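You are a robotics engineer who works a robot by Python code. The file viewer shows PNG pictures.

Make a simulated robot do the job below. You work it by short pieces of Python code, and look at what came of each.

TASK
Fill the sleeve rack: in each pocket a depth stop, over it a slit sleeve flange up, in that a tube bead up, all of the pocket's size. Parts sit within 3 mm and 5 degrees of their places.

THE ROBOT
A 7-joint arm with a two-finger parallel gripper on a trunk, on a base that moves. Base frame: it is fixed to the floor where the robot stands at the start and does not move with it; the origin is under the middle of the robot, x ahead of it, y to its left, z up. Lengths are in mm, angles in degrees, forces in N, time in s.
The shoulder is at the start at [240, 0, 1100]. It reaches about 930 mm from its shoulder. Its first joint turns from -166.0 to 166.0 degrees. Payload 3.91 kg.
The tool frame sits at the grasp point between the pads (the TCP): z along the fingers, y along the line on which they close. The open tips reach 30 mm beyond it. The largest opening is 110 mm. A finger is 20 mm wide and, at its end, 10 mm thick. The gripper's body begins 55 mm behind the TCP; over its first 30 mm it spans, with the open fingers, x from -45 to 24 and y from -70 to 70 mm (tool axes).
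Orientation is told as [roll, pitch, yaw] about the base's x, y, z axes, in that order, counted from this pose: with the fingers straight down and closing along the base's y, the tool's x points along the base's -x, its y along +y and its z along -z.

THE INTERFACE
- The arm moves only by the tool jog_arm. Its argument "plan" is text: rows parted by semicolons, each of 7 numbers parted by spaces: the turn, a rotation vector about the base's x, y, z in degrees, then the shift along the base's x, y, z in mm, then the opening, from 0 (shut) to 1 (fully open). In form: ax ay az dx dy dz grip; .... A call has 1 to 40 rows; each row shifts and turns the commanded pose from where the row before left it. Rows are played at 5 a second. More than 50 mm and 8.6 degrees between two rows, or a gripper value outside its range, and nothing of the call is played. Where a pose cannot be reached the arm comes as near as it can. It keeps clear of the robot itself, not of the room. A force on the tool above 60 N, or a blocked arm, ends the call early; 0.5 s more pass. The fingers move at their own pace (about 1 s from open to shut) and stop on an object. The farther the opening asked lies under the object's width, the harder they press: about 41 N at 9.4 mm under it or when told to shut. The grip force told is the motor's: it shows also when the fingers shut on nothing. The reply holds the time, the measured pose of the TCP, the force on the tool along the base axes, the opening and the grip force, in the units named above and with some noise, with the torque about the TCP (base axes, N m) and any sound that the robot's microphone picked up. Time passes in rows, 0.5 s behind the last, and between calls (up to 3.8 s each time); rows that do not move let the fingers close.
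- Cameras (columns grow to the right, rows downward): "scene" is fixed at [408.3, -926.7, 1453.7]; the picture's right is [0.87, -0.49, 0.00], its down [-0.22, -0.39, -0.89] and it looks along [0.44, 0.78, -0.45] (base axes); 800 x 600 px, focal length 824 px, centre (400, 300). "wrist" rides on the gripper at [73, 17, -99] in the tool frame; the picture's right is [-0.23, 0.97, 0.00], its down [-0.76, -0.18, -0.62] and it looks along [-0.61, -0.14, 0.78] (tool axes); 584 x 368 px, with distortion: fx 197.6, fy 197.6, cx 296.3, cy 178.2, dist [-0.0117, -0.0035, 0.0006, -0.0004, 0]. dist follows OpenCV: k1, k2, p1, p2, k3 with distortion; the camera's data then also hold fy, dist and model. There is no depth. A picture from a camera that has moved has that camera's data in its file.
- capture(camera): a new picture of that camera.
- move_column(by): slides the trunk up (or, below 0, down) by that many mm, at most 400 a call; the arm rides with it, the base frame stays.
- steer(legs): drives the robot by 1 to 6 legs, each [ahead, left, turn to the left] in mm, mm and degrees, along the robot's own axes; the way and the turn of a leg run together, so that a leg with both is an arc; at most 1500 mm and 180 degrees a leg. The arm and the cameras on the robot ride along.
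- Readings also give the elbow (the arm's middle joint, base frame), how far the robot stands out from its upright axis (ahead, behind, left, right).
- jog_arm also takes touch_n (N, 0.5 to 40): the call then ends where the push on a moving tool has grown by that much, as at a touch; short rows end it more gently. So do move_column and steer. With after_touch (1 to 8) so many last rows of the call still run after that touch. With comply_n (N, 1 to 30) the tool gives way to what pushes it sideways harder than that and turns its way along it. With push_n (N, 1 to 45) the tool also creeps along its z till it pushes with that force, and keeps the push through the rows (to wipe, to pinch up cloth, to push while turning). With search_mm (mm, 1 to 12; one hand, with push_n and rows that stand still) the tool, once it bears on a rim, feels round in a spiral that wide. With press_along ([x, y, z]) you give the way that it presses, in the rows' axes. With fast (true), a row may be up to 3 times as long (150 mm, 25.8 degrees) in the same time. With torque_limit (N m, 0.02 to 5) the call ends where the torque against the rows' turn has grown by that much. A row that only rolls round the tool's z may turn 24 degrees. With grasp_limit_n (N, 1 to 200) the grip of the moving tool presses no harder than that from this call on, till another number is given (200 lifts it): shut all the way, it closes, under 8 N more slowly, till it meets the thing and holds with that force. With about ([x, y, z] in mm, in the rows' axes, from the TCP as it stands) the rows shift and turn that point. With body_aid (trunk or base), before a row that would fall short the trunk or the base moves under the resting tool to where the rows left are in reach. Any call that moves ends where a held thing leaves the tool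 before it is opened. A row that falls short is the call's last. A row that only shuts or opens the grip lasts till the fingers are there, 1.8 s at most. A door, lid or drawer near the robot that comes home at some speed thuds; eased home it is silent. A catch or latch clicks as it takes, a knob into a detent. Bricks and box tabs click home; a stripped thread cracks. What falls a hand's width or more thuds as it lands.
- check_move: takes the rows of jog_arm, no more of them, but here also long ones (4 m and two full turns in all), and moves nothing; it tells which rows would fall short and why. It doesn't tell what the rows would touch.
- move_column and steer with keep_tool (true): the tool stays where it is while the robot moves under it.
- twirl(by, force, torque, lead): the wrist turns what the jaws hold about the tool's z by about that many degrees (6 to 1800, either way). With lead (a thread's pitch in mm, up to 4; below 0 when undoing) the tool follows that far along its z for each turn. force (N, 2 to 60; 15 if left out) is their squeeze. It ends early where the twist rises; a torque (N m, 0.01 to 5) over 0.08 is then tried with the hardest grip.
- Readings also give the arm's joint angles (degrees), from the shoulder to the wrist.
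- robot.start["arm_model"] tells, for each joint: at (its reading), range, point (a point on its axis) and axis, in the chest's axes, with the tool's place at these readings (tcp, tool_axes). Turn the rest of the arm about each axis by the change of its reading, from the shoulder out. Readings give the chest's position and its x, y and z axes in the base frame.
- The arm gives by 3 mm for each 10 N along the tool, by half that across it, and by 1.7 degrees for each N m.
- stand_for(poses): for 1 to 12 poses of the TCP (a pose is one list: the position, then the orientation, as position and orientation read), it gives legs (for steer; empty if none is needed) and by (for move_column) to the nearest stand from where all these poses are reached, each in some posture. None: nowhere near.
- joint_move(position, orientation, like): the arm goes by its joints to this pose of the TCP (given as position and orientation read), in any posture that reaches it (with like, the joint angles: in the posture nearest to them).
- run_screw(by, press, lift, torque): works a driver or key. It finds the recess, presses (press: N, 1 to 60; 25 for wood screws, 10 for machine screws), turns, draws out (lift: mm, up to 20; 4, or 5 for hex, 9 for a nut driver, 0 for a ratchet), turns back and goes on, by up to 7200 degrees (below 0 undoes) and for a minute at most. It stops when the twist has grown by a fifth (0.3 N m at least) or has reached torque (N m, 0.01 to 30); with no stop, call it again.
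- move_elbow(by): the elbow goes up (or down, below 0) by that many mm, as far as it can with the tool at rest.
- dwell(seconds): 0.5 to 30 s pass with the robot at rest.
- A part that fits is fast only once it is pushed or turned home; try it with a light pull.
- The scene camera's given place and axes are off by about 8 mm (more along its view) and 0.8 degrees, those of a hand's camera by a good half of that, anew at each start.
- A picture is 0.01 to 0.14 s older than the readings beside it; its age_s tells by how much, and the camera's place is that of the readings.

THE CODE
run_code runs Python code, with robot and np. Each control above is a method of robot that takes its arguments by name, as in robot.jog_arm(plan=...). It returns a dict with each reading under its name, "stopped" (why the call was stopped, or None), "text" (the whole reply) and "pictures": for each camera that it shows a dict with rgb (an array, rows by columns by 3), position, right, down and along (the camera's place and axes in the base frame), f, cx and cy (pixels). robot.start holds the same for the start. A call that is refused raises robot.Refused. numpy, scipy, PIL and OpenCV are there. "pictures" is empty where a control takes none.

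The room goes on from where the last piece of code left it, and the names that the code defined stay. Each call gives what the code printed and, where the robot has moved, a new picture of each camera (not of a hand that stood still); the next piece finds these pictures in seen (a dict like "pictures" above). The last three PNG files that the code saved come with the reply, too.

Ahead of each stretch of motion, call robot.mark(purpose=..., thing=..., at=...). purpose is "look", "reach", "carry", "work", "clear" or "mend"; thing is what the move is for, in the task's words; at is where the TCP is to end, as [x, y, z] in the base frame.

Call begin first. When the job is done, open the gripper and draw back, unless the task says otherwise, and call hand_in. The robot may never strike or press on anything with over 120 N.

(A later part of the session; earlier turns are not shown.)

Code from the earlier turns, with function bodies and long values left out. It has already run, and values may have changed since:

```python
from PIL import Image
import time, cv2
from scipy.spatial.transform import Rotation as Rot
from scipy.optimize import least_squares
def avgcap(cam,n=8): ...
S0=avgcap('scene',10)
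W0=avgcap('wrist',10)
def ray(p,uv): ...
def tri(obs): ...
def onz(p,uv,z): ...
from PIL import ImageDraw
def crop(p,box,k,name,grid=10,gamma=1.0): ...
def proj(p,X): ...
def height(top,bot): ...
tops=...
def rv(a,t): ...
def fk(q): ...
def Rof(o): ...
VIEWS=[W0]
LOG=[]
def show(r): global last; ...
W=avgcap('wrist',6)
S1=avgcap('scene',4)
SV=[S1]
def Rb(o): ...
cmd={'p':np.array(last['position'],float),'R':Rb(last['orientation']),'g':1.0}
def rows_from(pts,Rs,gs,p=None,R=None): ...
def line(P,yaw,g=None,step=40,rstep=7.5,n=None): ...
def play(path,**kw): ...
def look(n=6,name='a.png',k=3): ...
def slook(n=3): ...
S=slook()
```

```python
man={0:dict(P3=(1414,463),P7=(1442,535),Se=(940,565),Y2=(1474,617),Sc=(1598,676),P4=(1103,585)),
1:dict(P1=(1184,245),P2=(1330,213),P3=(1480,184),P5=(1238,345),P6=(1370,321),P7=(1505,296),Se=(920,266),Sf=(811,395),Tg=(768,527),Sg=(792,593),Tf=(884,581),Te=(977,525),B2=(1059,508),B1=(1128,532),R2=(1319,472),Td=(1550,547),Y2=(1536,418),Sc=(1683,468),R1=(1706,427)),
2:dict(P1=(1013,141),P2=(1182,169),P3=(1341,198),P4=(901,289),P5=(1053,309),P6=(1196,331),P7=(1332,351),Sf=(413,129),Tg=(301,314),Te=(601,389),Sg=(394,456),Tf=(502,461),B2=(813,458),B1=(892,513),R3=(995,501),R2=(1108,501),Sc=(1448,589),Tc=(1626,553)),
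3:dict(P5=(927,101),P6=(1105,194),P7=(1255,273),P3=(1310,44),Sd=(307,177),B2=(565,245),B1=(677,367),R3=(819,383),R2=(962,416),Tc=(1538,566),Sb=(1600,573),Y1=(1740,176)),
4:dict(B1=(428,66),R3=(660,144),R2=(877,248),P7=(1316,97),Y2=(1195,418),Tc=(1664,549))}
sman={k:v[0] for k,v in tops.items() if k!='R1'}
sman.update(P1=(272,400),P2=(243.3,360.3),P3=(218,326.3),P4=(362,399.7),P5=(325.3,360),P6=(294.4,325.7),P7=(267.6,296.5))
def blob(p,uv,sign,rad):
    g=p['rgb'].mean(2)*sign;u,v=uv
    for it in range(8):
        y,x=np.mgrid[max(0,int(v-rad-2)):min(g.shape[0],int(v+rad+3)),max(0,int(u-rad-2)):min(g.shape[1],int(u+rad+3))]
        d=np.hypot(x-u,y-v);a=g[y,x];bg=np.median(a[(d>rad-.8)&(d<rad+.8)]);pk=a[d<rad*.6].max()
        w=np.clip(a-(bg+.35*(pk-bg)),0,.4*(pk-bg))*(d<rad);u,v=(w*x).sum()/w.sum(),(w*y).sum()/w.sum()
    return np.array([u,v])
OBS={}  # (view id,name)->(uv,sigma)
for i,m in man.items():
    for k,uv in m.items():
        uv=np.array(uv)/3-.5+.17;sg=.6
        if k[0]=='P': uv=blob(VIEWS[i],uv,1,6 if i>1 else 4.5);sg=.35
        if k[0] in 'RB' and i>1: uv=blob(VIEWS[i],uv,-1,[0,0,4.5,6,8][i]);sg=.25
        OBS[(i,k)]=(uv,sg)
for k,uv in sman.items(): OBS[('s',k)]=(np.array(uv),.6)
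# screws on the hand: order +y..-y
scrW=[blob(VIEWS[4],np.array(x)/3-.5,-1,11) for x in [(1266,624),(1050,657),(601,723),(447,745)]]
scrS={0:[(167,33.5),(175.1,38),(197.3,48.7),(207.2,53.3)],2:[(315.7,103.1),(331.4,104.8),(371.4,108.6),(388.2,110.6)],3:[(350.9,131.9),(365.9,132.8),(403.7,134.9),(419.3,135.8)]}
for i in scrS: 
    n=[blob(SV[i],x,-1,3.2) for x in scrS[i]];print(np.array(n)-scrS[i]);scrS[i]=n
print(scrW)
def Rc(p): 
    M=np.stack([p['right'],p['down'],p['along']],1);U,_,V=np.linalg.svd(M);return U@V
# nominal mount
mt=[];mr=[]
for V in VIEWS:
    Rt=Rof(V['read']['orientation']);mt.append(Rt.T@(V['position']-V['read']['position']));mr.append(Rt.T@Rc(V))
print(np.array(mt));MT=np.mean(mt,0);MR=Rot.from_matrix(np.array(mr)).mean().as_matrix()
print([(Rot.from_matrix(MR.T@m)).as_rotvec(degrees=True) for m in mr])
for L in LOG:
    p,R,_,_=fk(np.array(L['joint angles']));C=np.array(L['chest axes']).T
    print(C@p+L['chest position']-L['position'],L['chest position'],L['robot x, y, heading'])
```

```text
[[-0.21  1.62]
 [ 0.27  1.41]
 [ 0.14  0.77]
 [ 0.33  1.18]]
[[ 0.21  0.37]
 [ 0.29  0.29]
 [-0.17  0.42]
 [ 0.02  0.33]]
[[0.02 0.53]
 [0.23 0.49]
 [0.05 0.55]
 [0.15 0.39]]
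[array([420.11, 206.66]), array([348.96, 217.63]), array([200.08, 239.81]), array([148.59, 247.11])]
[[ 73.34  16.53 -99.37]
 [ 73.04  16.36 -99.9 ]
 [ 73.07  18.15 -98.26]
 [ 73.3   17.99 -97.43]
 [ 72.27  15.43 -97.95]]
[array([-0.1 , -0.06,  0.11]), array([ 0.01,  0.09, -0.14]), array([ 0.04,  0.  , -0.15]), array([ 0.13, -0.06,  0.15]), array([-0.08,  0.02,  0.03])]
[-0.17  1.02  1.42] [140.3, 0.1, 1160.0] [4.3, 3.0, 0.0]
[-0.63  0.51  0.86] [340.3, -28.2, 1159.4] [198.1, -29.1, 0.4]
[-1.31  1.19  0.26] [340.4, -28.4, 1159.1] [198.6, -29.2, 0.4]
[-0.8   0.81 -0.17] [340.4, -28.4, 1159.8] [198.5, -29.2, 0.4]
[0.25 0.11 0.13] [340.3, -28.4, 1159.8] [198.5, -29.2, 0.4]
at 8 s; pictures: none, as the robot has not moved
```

```python
CH=np.array([340.35,-28.4,0]);CR=Rot.from_euler('z',0.0059).as_matrix()
def fkw(L):
    p,R,_,_=fk(np.array(L['joint angles']));C=np.array(L['chest axes']).T;U,_,V=np.linalg.svd(C@R)
    return C@p+L['chest position'],U@V
for V in VIEWS:
    L=V['read'];Rt=Rof(L['orientation']);pf,Rf=fkw(L)
    print('cam',V['position']-Rt@MT-L['position'],'fk',pf-L['position'],'rot cam',Rot.from_matrix(Rc(V)@MR.T@Rt.T).as_rotvec(degrees=True),'fk',Rot.from_matrix(Rf@Rt.T).as_rotvec(degrees=True))
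def prior(V):
    L=V['read'];Rt=Rof(L['orientation']);pf,Rf=fkw(L)
    R=Rot.from_matrix(np.array([Rt,Rf,Rc(V)@MR.T])).mean([1,1,.5]).as_matrix()
    return .45*np.array(L['position'])+.35*pf+.2*(V['position']-R@MT),R
SIZE=dict(P1=34,P2=50,P3=42,P4=42,P5=50,P6=34,P7=50,Y1=34,Y2=34,R1=50,R2=50,R3=50,B1=42,B2=42,Sa=42,Sb=50,Sc=34,Sd=42,Se=34,Sf=50,Sg=50,Ta=50,Tb=50,Tc=42,Td=42,Te=50,Tf=34,Tg=34)
NAMES=list(SIZE)
def zkey(k): return {'P':'pin','S':'sl','T':'t%d'%SIZE[k]}.get(k[0],'st')
ZK=['pin','st','sl','t34','t42','t50']
def mkcam(base,pos,R):
    c={k:base[k] for k in ('f','cx','cy','dist','rgb') if k in base};c.update(position=pos,right=R[:,0],down=R[:,1],along=R[:,2]);return c
def rr(w): return cv2.Rodrigues(np.radians(np.array(w,float)))[0]
PAR={'s':np.zeros(6),'m':np.zeros(6),'scr':np.array([24.,-63,40,23])}
for k,z in zip(ZK,[904,917,992,1032,1052,1072]): PAR[k]=np.array([float(z)])
for k in NAMES: PAR[k]=onz(S0,tops[k][0],PAR[zkey(k)][0])[:2] if k in tops else np.array([930.,-80])
def toolpose(i,P=None):
    P=P or PAR;V=VIEWS[i]
    if 'prior' not in V: V['prior']=prior(V)
    d=P.get(('v',i),np.zeros(6));return V['prior'][0]+d[:3],rr(d[3:])@V['prior'][1]
def camof(i,P=None):
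    P=P or PAR
    if i=='s': return mkcam(S0,S0['position']+P['s'][:3],RS0@rr(P['s'][3:]))
    p,R=toolpose(i,P);return mkcam(VIEWS[i],p+R@(MT+P['m'][:3]),R@MR@rr(P['m'][3:]))
RS0=Rc(S0)
def toolcam(P=None,V=None):
    P=P or PAR;return mkcam(V or VIEWS[-1],MT+P['m'][:3],MR@rr(P['m'][3:]))
SCR={1:scrS[0],3:scrS[2],4:scrS[3]}
SCR={1:[(167,33.9),(175.2,38.4),(197.3,49),(207.3,53.6)],3:[(315.8,103.3),(331.5,104.9),(371.3,108.8),(388.2,110.8)],4:[(350.9,132.1),(366,133),(403.7,135.1),(419.4,136)]}
scrW=np.array([(1266,624),(1050,657),(601,723),(447,745)])/3-.4
def resid(P,detail=False):
    cams={i:camof(i,P) for i in set(o[0] for o in OBS)};out=[];det={}
    for i,c in cams.items():
        ks=[k for (j,k) in OBS if j==i]
        X=np.array([[*P[k],P[zkey(k)][0]] for k in ks]);e=np.atleast_2d(proj(c,X))-np.array([OBS[(i,k)][0] for k in ks])
        out.append((e/np.array([OBS[(i,k)][1] for k in ks])[:,None]).ravel());det[i]=dict(zip(ks,e))
    x,z,a,b=P['scr'];sc=np.array([[x,a,z],[x,b,z],[x,-b,z],[x,-a,z]])
    e=proj(toolcam(P),sc)-scrW;out.append(e.ravel()/.8);det['scrW']=e
    for i,uv in SCR.items():
        p,R=toolpose(i,P);e=proj(cams['s'],sc@R.T+p)-np.array(uv);out.append(e.ravel()/.4);det['scr%d'%i]=e
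    out+= [P['s']/[8,8,8,.8,.8,.8],P['m']/[4,4,4,.5,.5,.5],[(P['scr'][0]-24)/1.5]]
    for k in P:
        if isinstance(k,tuple): out.append(P[k]/[.45,.45,.45,.06,.06,.06])
    return det if detail else np.concatenate(out)
def BA(verbose=True):
    for i in set(o[0] for o in OBS):
        if i!='s': PAR.setdefault(('v',i),np.zeros(6))
    ks=list(PAR);ix=np.cumsum([0]+[len(PAR[k]) for k in ks])
    un=lambda x:{k:x[ix[j]:ix[j+1]] for j,k in enumerate(ks)}
    r=least_squares(lambda x:resid(un(x)),np.concatenate([PAR[k] for k in ks]),loss='soft_l1',f_scale=2,x_scale='jac',max_nfev=40)
    PAR.update(un(r.x));sd=un(np.sqrt(np.diag(np.linalg.pinv(r.jac.T@r.jac))))
    print('cost',r.cost,len(r.fun),len(r.x))
    if verbose:
        for k in ks: print(k,PAR[k],'+-',sd[k])
    return sd
t0=time.time();BA();print(time.time()-t0)
for k,v in resid(PAR,True).items(): print(k,{a:tuple(b.round(1).tolist()) for a,b in v.items()} if isinstance(v,dict) else v.ravel())
```

```text
cam [-0.34 -0.36  0.79] fk [-0.7  -0.56  1.  ] rot cam [-0.   -0.1  -0.12] fk [-0.04 -0.   -0.13]
cam [-0.04 -0.54  1.32] fk [-0.63  0.51  0.86] rot cam [-0.01  0.01  0.16] fk [0.07 0.05 0.2 ]
cam [-0.49  1.16 -0.32] fk [-1.31  1.19  0.26] rot cam [-0.1   0.03  0.12] fk [-0.08  0.12  0.05]
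cam [-0.87  0.74 -1.15] fk [-0.8   0.81 -0.17] rot cam [ 0.    0.14 -0.15] fk [ 0.06  0.07 -0.12]
cam [ 1.55 -0.51 -0.64] fk [0.25 0.11 0.13] rot cam [ 0.07 -0.05 -0.01] fk [ 0.03 -0.04 -0.11]
cost 27.92348191630625 249 108
s [  0.11   1.7  -11.34  -0.02  -0.12   1.08] +- [2.24 1.63 4.04 0.05 0.1  0.09]
m [-0.07  3.01 -2.33 -0.55  0.2   0.18] +- [1.19 0.21 3.96 0.09 0.08 0.09]
scr [ 23.05 -62.    45.88  25.2 ] +- [1.25 3.97 0.24 0.18]
pin [901.35] +- [4.04]
st [913.12] +- [4.03]
sl [986.28] +- [4.02]
t34 [1026.84] +- [4.03]
t42 [1047.23] +- [4.09]
t50 [1067.34] +- [4.05]
P1 [ 672.54 -136.24] +- [1.15 0.78]
P2 [674.02 -31.41] +- [1.03 0.88]
P3 [675.91  73.91] +- [0.91 0.91]
P4 [ 763.39 -190.35] +- [1.31 0.9 ]
P5 [764.95 -85.28] +- [1.11 0.84]
P6 [767.21  19.86] +- [1.01 0.94]
P7 [768.7  124.93] +- [0.89 1.  ]
Y1 [624.07 326.28] +- [1.01 2.01]
Y2 [891.48 189.41] +- [1.12 1.52]
R1 [936.49 360.36] +- [2.57 2.96]
R2 [909.72   2.95] +- [1.07 1.02]
R3 [921.91 -91.03] +- [1.18 0.97]
B1 [ 943.4  -174.95] +- [1.3  1.01]
B2 [ 896.34 -243.18] +- [1.38 0.96]
Sa [654.23 435.16] +- [1.5 4.5]
Sb [823.36 417.53] +- [1.27 3.02]
Sc [911.63 258.01] +- [1.43 2.11]
Sd [ 877.76 -315.24] +- [1.49 1.05]
Se [ 622.47 -334.84] +- [1.39 0.93]
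Sf [ 693.6  -430.36] +- [1.52 0.93]
Sg [ 881.88 -508.61] +- [1.82 1.14]
Ta [732.96 426.28] +- [1.8  5.48]
Tb [707.54 249.46] +- [1.56 4.26]
Tc [818.96 264.77] +- [0.88 1.98]
Td [913.23 103.92] +- [1.67 2.2 ]
Te [ 774.58 -328.3 ] +- [1.43 0.86]
Tf [ 847.93 -411.66] +- [1.62 1.01]
Tg [ 771.85 -486.26] +- [1.63 0.99]
('v', 0) [ 0.17 -0.06  0.2   0.01 -0.05 -0.01] +- [0.44 0.42 0.44 0.05 0.06 0.05]
('v', 1) [-0.28 -0.08  0.03 -0.01 -0.04 -0.01] +- [0.4  0.4  0.38 0.05 0.05 0.05]
('v', 2) [ 0.09 -0.12 -0.58 -0.06  0.04 -0.01] +- [0.35 0.36 0.41 0.05 0.05 0.05]
('v', 3) [-0.06  0.29  0.09  0.06  0.09 -0.  ] +- [0.3  0.35 0.3  0.06 0.06 0.05]
('v', 4) [ 0.07 -0.03  0.21 -0.02 -0.02  0.03] +- [0.37 0.38 0.36 0.05 0.05 0.06]
1.1455202102661133
0 {'P3': (-0.1, 0.0), 'P7': (-0.0, -0.3), 'Se': (0.4, 0.2), 'Y2': (0.3, 0.6), 'Sc': (0.3, 0.3), 'P4': (-0.2, 0.4)}
1 {'P1': (0.0, -0.4), 'P2': (0.0, -0.1), 'P3': (0.0, 0.0), 'P5': (-0.2, 0.1), 'P6': (-0.0, -0.0), 'P7': (-0.1, -0.1), 'Se': (0.1, 0.3), 'Sf': (0.0, 0.9), 'Tg': (-0.2, -0.1), 'Sg': (0.1, 0.1), 'Tf': (-0.1, -0.1), 'Te': (0.0, 0.2), 'B2': (0.2, 0.2), 'B1': (0.1, 0.1), 'R2': (-0.2, 0.4), 'Td': (-0.2, 0.4), 'Y2': (0.1, 0.4), 'Sc': (0.3, -0.2), 'R1': (-0.0, -0.0)}
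2 {'P1': (0.0, -0.0), 'P2': (-0.0, 0.1), 'P3': (0.0, 0.2), 'P4': (0.2, -0.3), 'P5': (-0.0, 0.2), 'P6': (-0.0, -0.3), 'P7': (-0.2, 0.2), 'Sf': (-0.4, 0.2), 'Tg': (0.0, 0.1), 'Te': (-0.0, 0.1), 'Sg': (0.4, 0.6), 'Tf': (-0.0, 0.1), 'B2': (0.0, -0.3), 'B1': (0.1, -0.1), 'R3': (0.0, 0.0), 'R2': (-0.2, -0.1), 'Sc': (-1.2, 0.1), 'Tc': (-0.0, -0.5)}
3 {'P5': (0.3, -0.2), 'P6': (0.1, 0.1), 'P7': (0.2, 0.1), 'P3': (0.2, -0.1), 'Sd': (-0.3, 0.4), 'B2': (-0.0, 0.1), 'B1': (0.2, -0.0), 'R3': (-0.0, -0.1), 'R2': (-0.0, -0.1), 'Tc': (-0.3, 0.5), 'Sb': (-0.2, -0.1), 'Y1': (0.2, -0.0)}
4 {'B1': (-0.2, 0.1), 'R3': (-0.0, 0.0), 'R2': (0.1, 0.1), 'P7': (0.1, -0.0), 'Y2': (0.1, -0.2), 'Tc': (0.1, 0.0)}
s {'Y1': (0.2, 0.1), 'Y2': (0.0, 0.4), 'R2': (-0.1, 0.3), 'B1': (-0.2, 0.0), 'B2': (0.3, -0.3), 'Sa': (-0.0, -0.0), 'Sb': (-0.2, -0.3), 'Sc': (-0.3, -0.2), 'Sd': (-0.4, 0.0), 'Se': (-0.1, 0.4), 'Sf': (-0.4, -0.1), 'Sg': (-0.2, 0.8), 'Ta': (-0.0, -0.0), 'Tb': (0.0, 0.0), 'Tc': (-0.2, 0.2), 'Td': (-0.3, -0.1), 'Te': (-0.1, 0.1), 'Tf': (-0.0, -0.0), 'Tg': (-0.1, 0.0), 'P1': (0.8, -0.2), 'P2': (0.0, 0.1), 'P3': (0.3, 0.1), 'P4': (0.2, -0.2), 'P5': (0.3, -0.1), 'P6': (0.4, 0.2), 'P7': (0.1, 0.1)}
scrW [-0.3  -0.25  0.19 -0.39  0.24 -0.14 -0.32  0.06]
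scr1 [ 0.01  0.46  0.04 -0.13  0.07 -0.24  0.11 -0.08]
scr3 [-0.18 -0.09 -0.04 -0.07 -0.05  0.12 -0.12 -0.15]
scr4 [-0.02 -0.11  0.08 -0.13  0.04 -0.04  0.04 -0.03]
at 8 s; pictures: none, as the robot has not moved
```

```python
def overlay(p,cam,box,k,polys,name=None,gamma=.8,grid=10):
    im=crop(p,box,k,None,grid=grid,gamma=gamma);d=ImageDraw.Draw(im)
    for P,col in polys:
        if np.min((np.atleast_2d(P)-cam['position'])@cam['along'])<10: continue
        uv=(np.atleast_2d(proj(cam,P))-box[:2]+.5)*k
        if np.abs(uv).max()>2e4: continue
        if len(uv)==1: d.ellipse([*(uv[0]-2),*(uv[0]+2)],outline=col)
        else: d.line([tuple(x) for x in uv],fill=col)
    if name: im.save(name)
    return im
def fingers(w):
    o=[]
    for s in (1,-1):
        y=s*w/2
        o.append(np.array([[10,y,-55],[10,y,30],[-10,y,30],[-10,y,-55]]))
        o.append(np.array([[10,y,30],[10,y+s*10,30],[10,y+s*10,-55]]))
    o.append(np.array([[24,58,-55],[24,-58,-55],[-24,-58,-55]]))
    return o
def hcat(ims,name):
    W=sum(i.width for i in ims);H=max(i.height for i in ims);o=Image.new('RGB',(W,H));x=0
    for i in ims:o.paste(i,(x,0));x+=i.width
    if name:o.save(name)
    return o
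cs=camof('s');ims=[]
for sv,i,box,w in [(0,1,(170,40,290,205),110),(2,3,(295,90,430,205),110)]:
    p,R=toolpose(i);ims.append(overlay(SV[sv],cs,box,7,[(f@R.T+p,'lime') for f in fingers(w)]))
hcat(ims,'a.png')
overlay(VIEWS[0],toolcam(),(140,100,470,250),5,[(f,'lime') for f in fingers(110)],'b.png')
overlay(VIEWS[4],toolcam(),(140,100,470,250),5,[(f,'lime') for f in fingers(76)],'c.png')
```

```text
at 8 s; pictures: a.png, b.png, c.png
```

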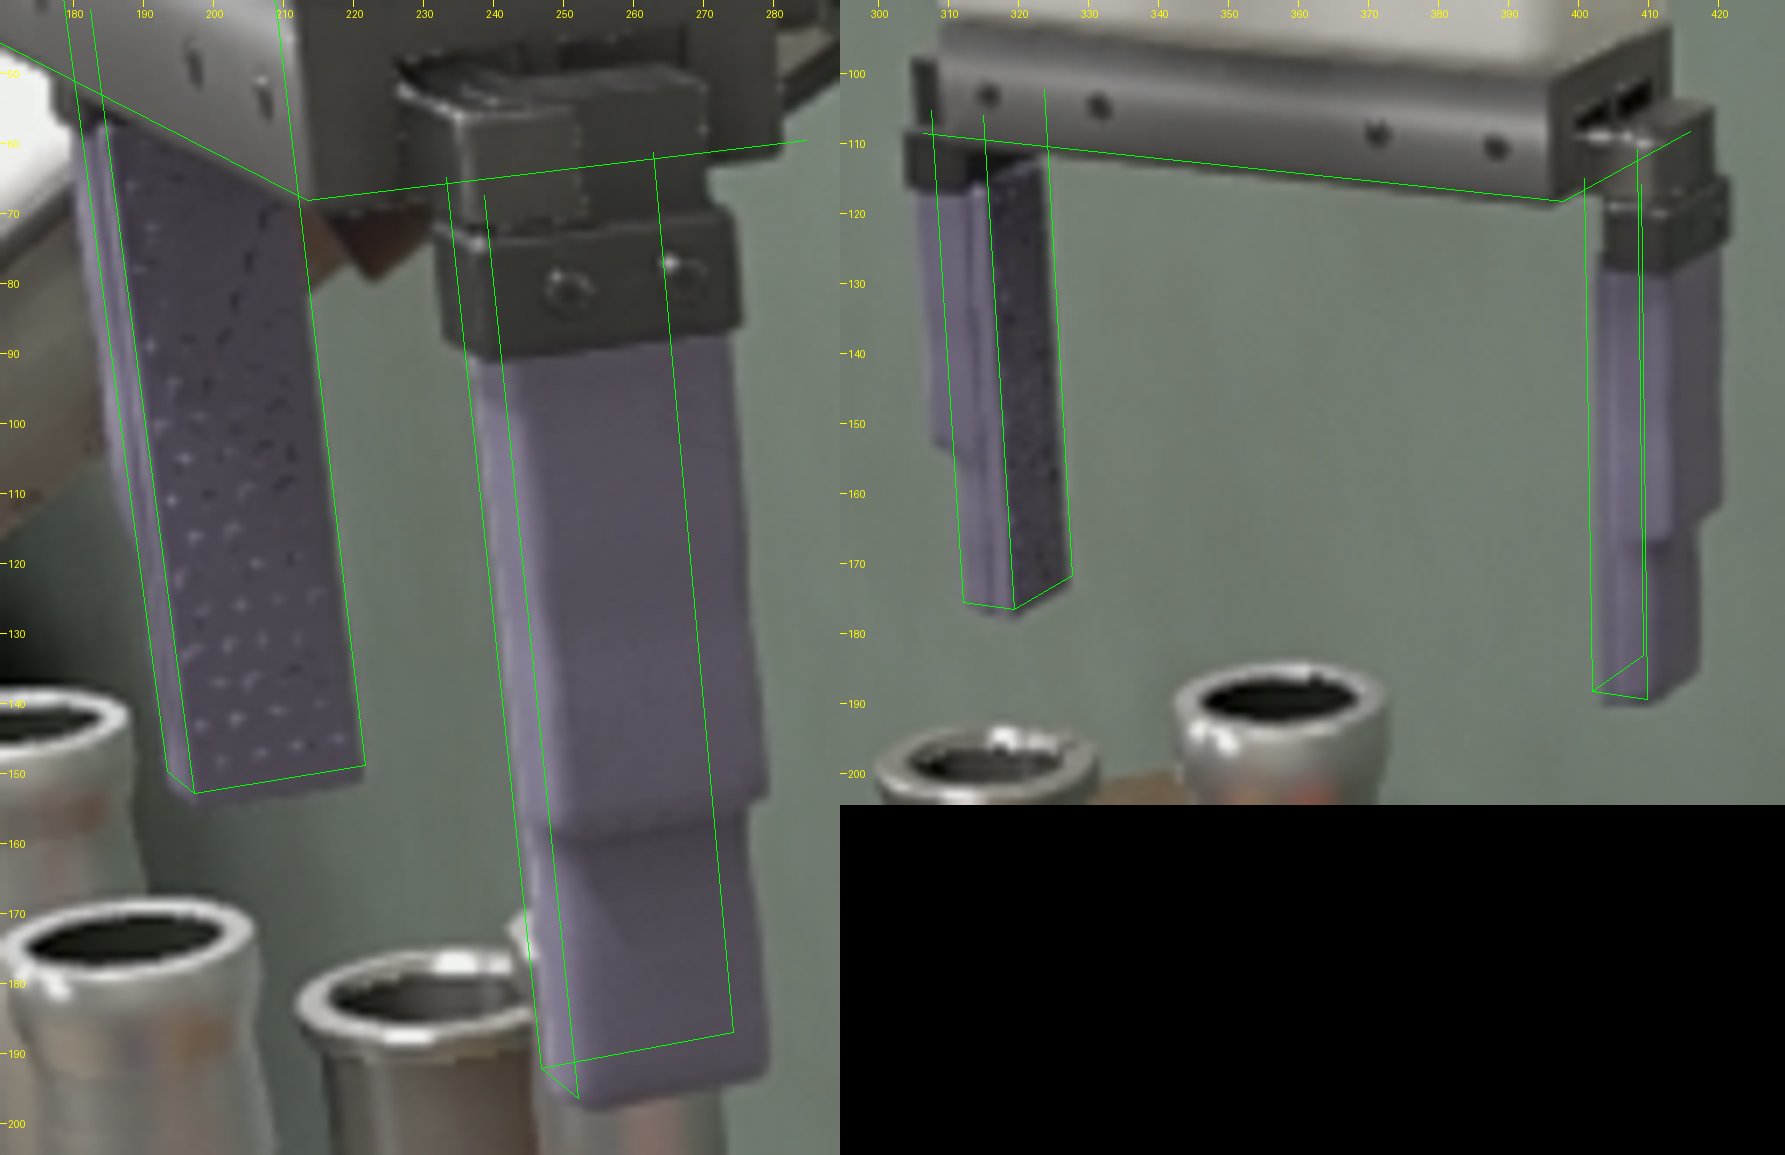

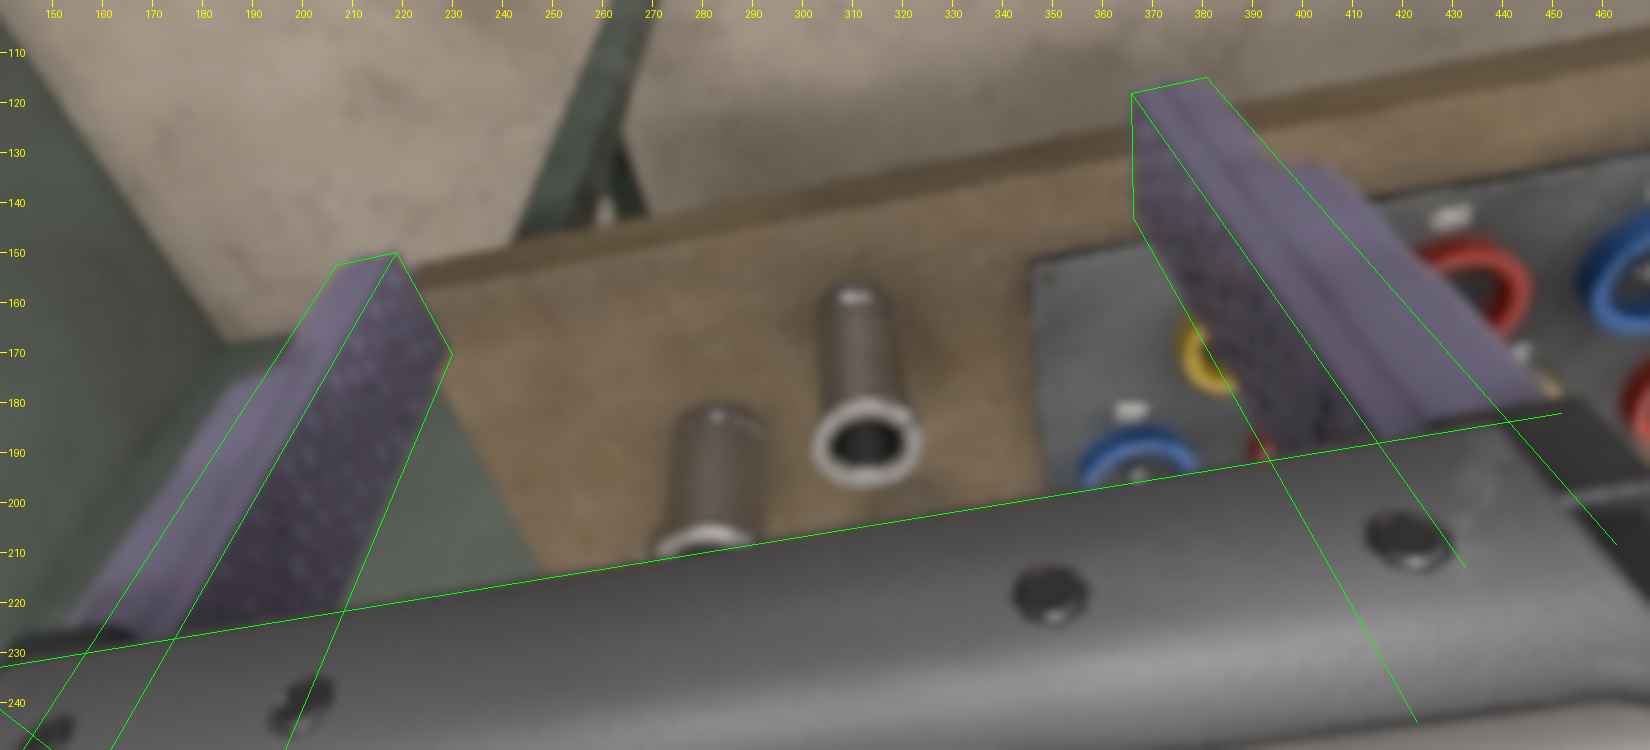

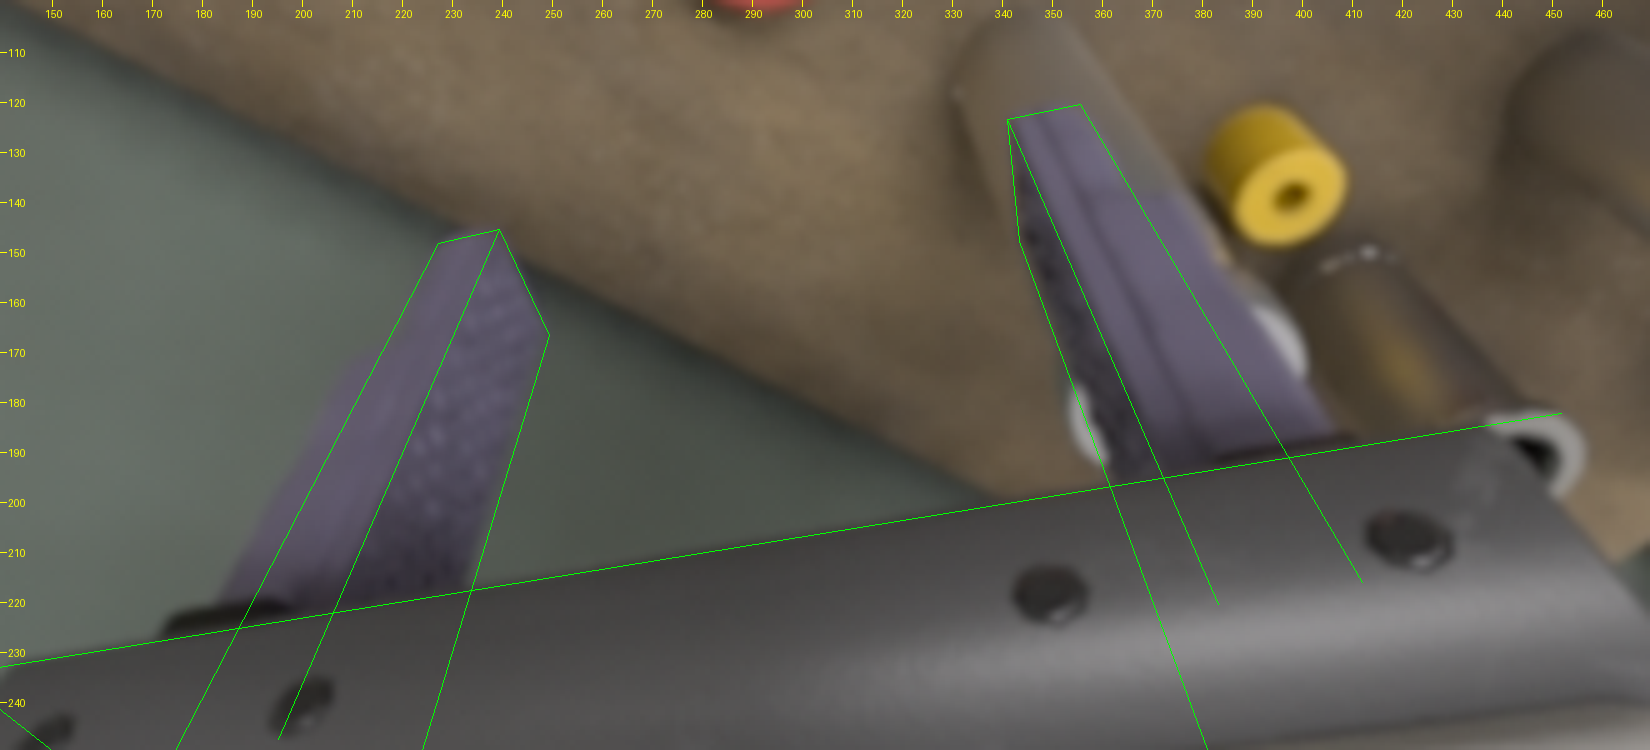

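```python
import inspect
_res0=resid
def lattice(P):
    x,y,a,pit,row=P['lat'];u=np.array([np.sin(np.radians(a)),np.cos(np.radians(a))]);v=np.array([u[1],-u[0]])
    o={'P%d'%(i+1):np.array([x,y])+u*pit*(i-1) for i in range(3)}
    o.update({'P%d'%(i+4):np.array([x,y])+u*pit*(i-1.5)+v*row for i in range(4)});return o
PAR['lat']=np.array([674,-31.3,.95,105,91.5])
def resid(P,detail=False):
    if detail: return _res0(P,True)
    L=lattice(P)
    return np.concatenate([_res0(P),[(P['scr'][0]-23)/.4,(P['scr'][1]+63)/.4]]+[(P[k]-L[k])/.1 for k in L])
sd=BA(False)
for k in ['s','m','lat']+ZK: print(k,PAR[k],sd[k])
def circ(c,z,r,n=60):
    t=np.linspace(0,2*np.pi,n);return np.stack([c[0]+r*np.cos(t),c[1]+r*np.sin(t),np.full(n,z)],1)
def rectv(p,cam,c,z0,z1,hw,k=8):
    d=np.array(c)-cam['position'][:2];d/=np.linalg.norm(d);e=np.array([d[1],-d[0],0])
    s=np.arange(-hw,hw,1/k);z=np.arange(z1,z0,-1/k);Sg,Zg=np.meshgrid(s,z)
    X=np.array([c[0],c[1],0])+Sg[...,None]*e+Zg[...,None]*[0,0,1]
    uv=proj(cam,X.reshape(-1,3)).reshape(*Sg.shape,2).astype(np.float32)
    a=cv2.remap(p['rgb'].astype(np.float32),uv[...,0],uv[...,1],cv2.INTER_CUBIC)
    im=Image.fromarray((np.clip(a/255,0,1)**.75*255).astype(np.uint8));D=ImageDraw.Draw(im)
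    for x in range(-hw//10*10+10,hw,10):
        D.text(((x+hw)*k-5,2),str(x),fill='yellow')
        for zz in range(int(z0//10*10+10),int(z1),10):
            X,Y=(x+hw)*k,(z1-zz)*k;D.line([X-2,Y,X+2,Y],fill='lime');D.line([X,Y-2,X,Y+2],fill='lime');D.text((0,Y-5),str(zz),fill='yellow')
    return im
def recth(p,cam,c,z,hw,k=6,rs=(),gamma=.75,label=''):
    s=np.arange(-hw,hw,1/k)+.5/k;A,B=np.meshgrid(s,s)
    X=np.stack([c[0]+A,c[1]-B,np.full(A.shape,z)],-1)
    uv=proj(cam,X.reshape(-1,3)).reshape(*A.shape,2).astype(np.float32)
    a=cv2.remap(p['rgb'].astype(np.float32),uv[...,0],uv[...,1],cv2.INTER_CUBIC)
    im=Image.fromarray((np.clip(a/255,0,1)**gamma*255).astype(np.uint8));D=ImageDraw.Draw(im)
    for r in rs:
        for t in np.linspace(0,2*np.pi,int(max(16,r*2)),endpoint=False):
            X,Y=(hw+r*np.cos(t))*k-.5,(hw+r*np.sin(t))*k-.5;D.rectangle([X-.5,Y-.5,X+.5,Y+.5],fill='lime')
    D.text((2,2),label,fill='yellow')
    return im
cs=camof('s')
hcat([rectv(S0,cs,PAR[k],850,1090,hw,5) for k,hw in [('Se',35),('Sf',45),('Tg',30),('Te',40),('Td',35)]],'a.png')
hcat([rectv(S0,cs,PAR[k],850,940,hw,7) for k,hw in [('R2',35),('P1',40),('P5',45)]],'b.png')
hcat([recth(S0,cs,PAR[k],z,42,5,rs) for k,z,rs in [('Sf',987.3,(25.5,34)),('Te',1068.3,(22,27)),('P5',905,(31,37.5)),('R2',914.1,(5,25))]],'c.png')
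```

```text
cost 28.62277926679873 265 113
s [  0.18   1.69 -10.33  -0.02  -0.13   1.08] [1.18 1.62 0.96 0.05 0.07 0.09]
m [-0.12  3.01 -3.33 -0.55  0.2   0.18] [0.47 0.2  0.47 0.09 0.07 0.08]
lat [674.17 -31.18   0.97 105.11  91.91] [0.65 0.54 0.11 0.22 0.3 ]
pin [902.33] [0.84]
st [914.1] [0.8]
sl [987.27] [0.77]
t34 [1027.83] [0.82]
t42 [1048.2] [1.07]
t50 [1068.32] [0.9]
at 8 s; pictures: a.png, b.png, c.png
```

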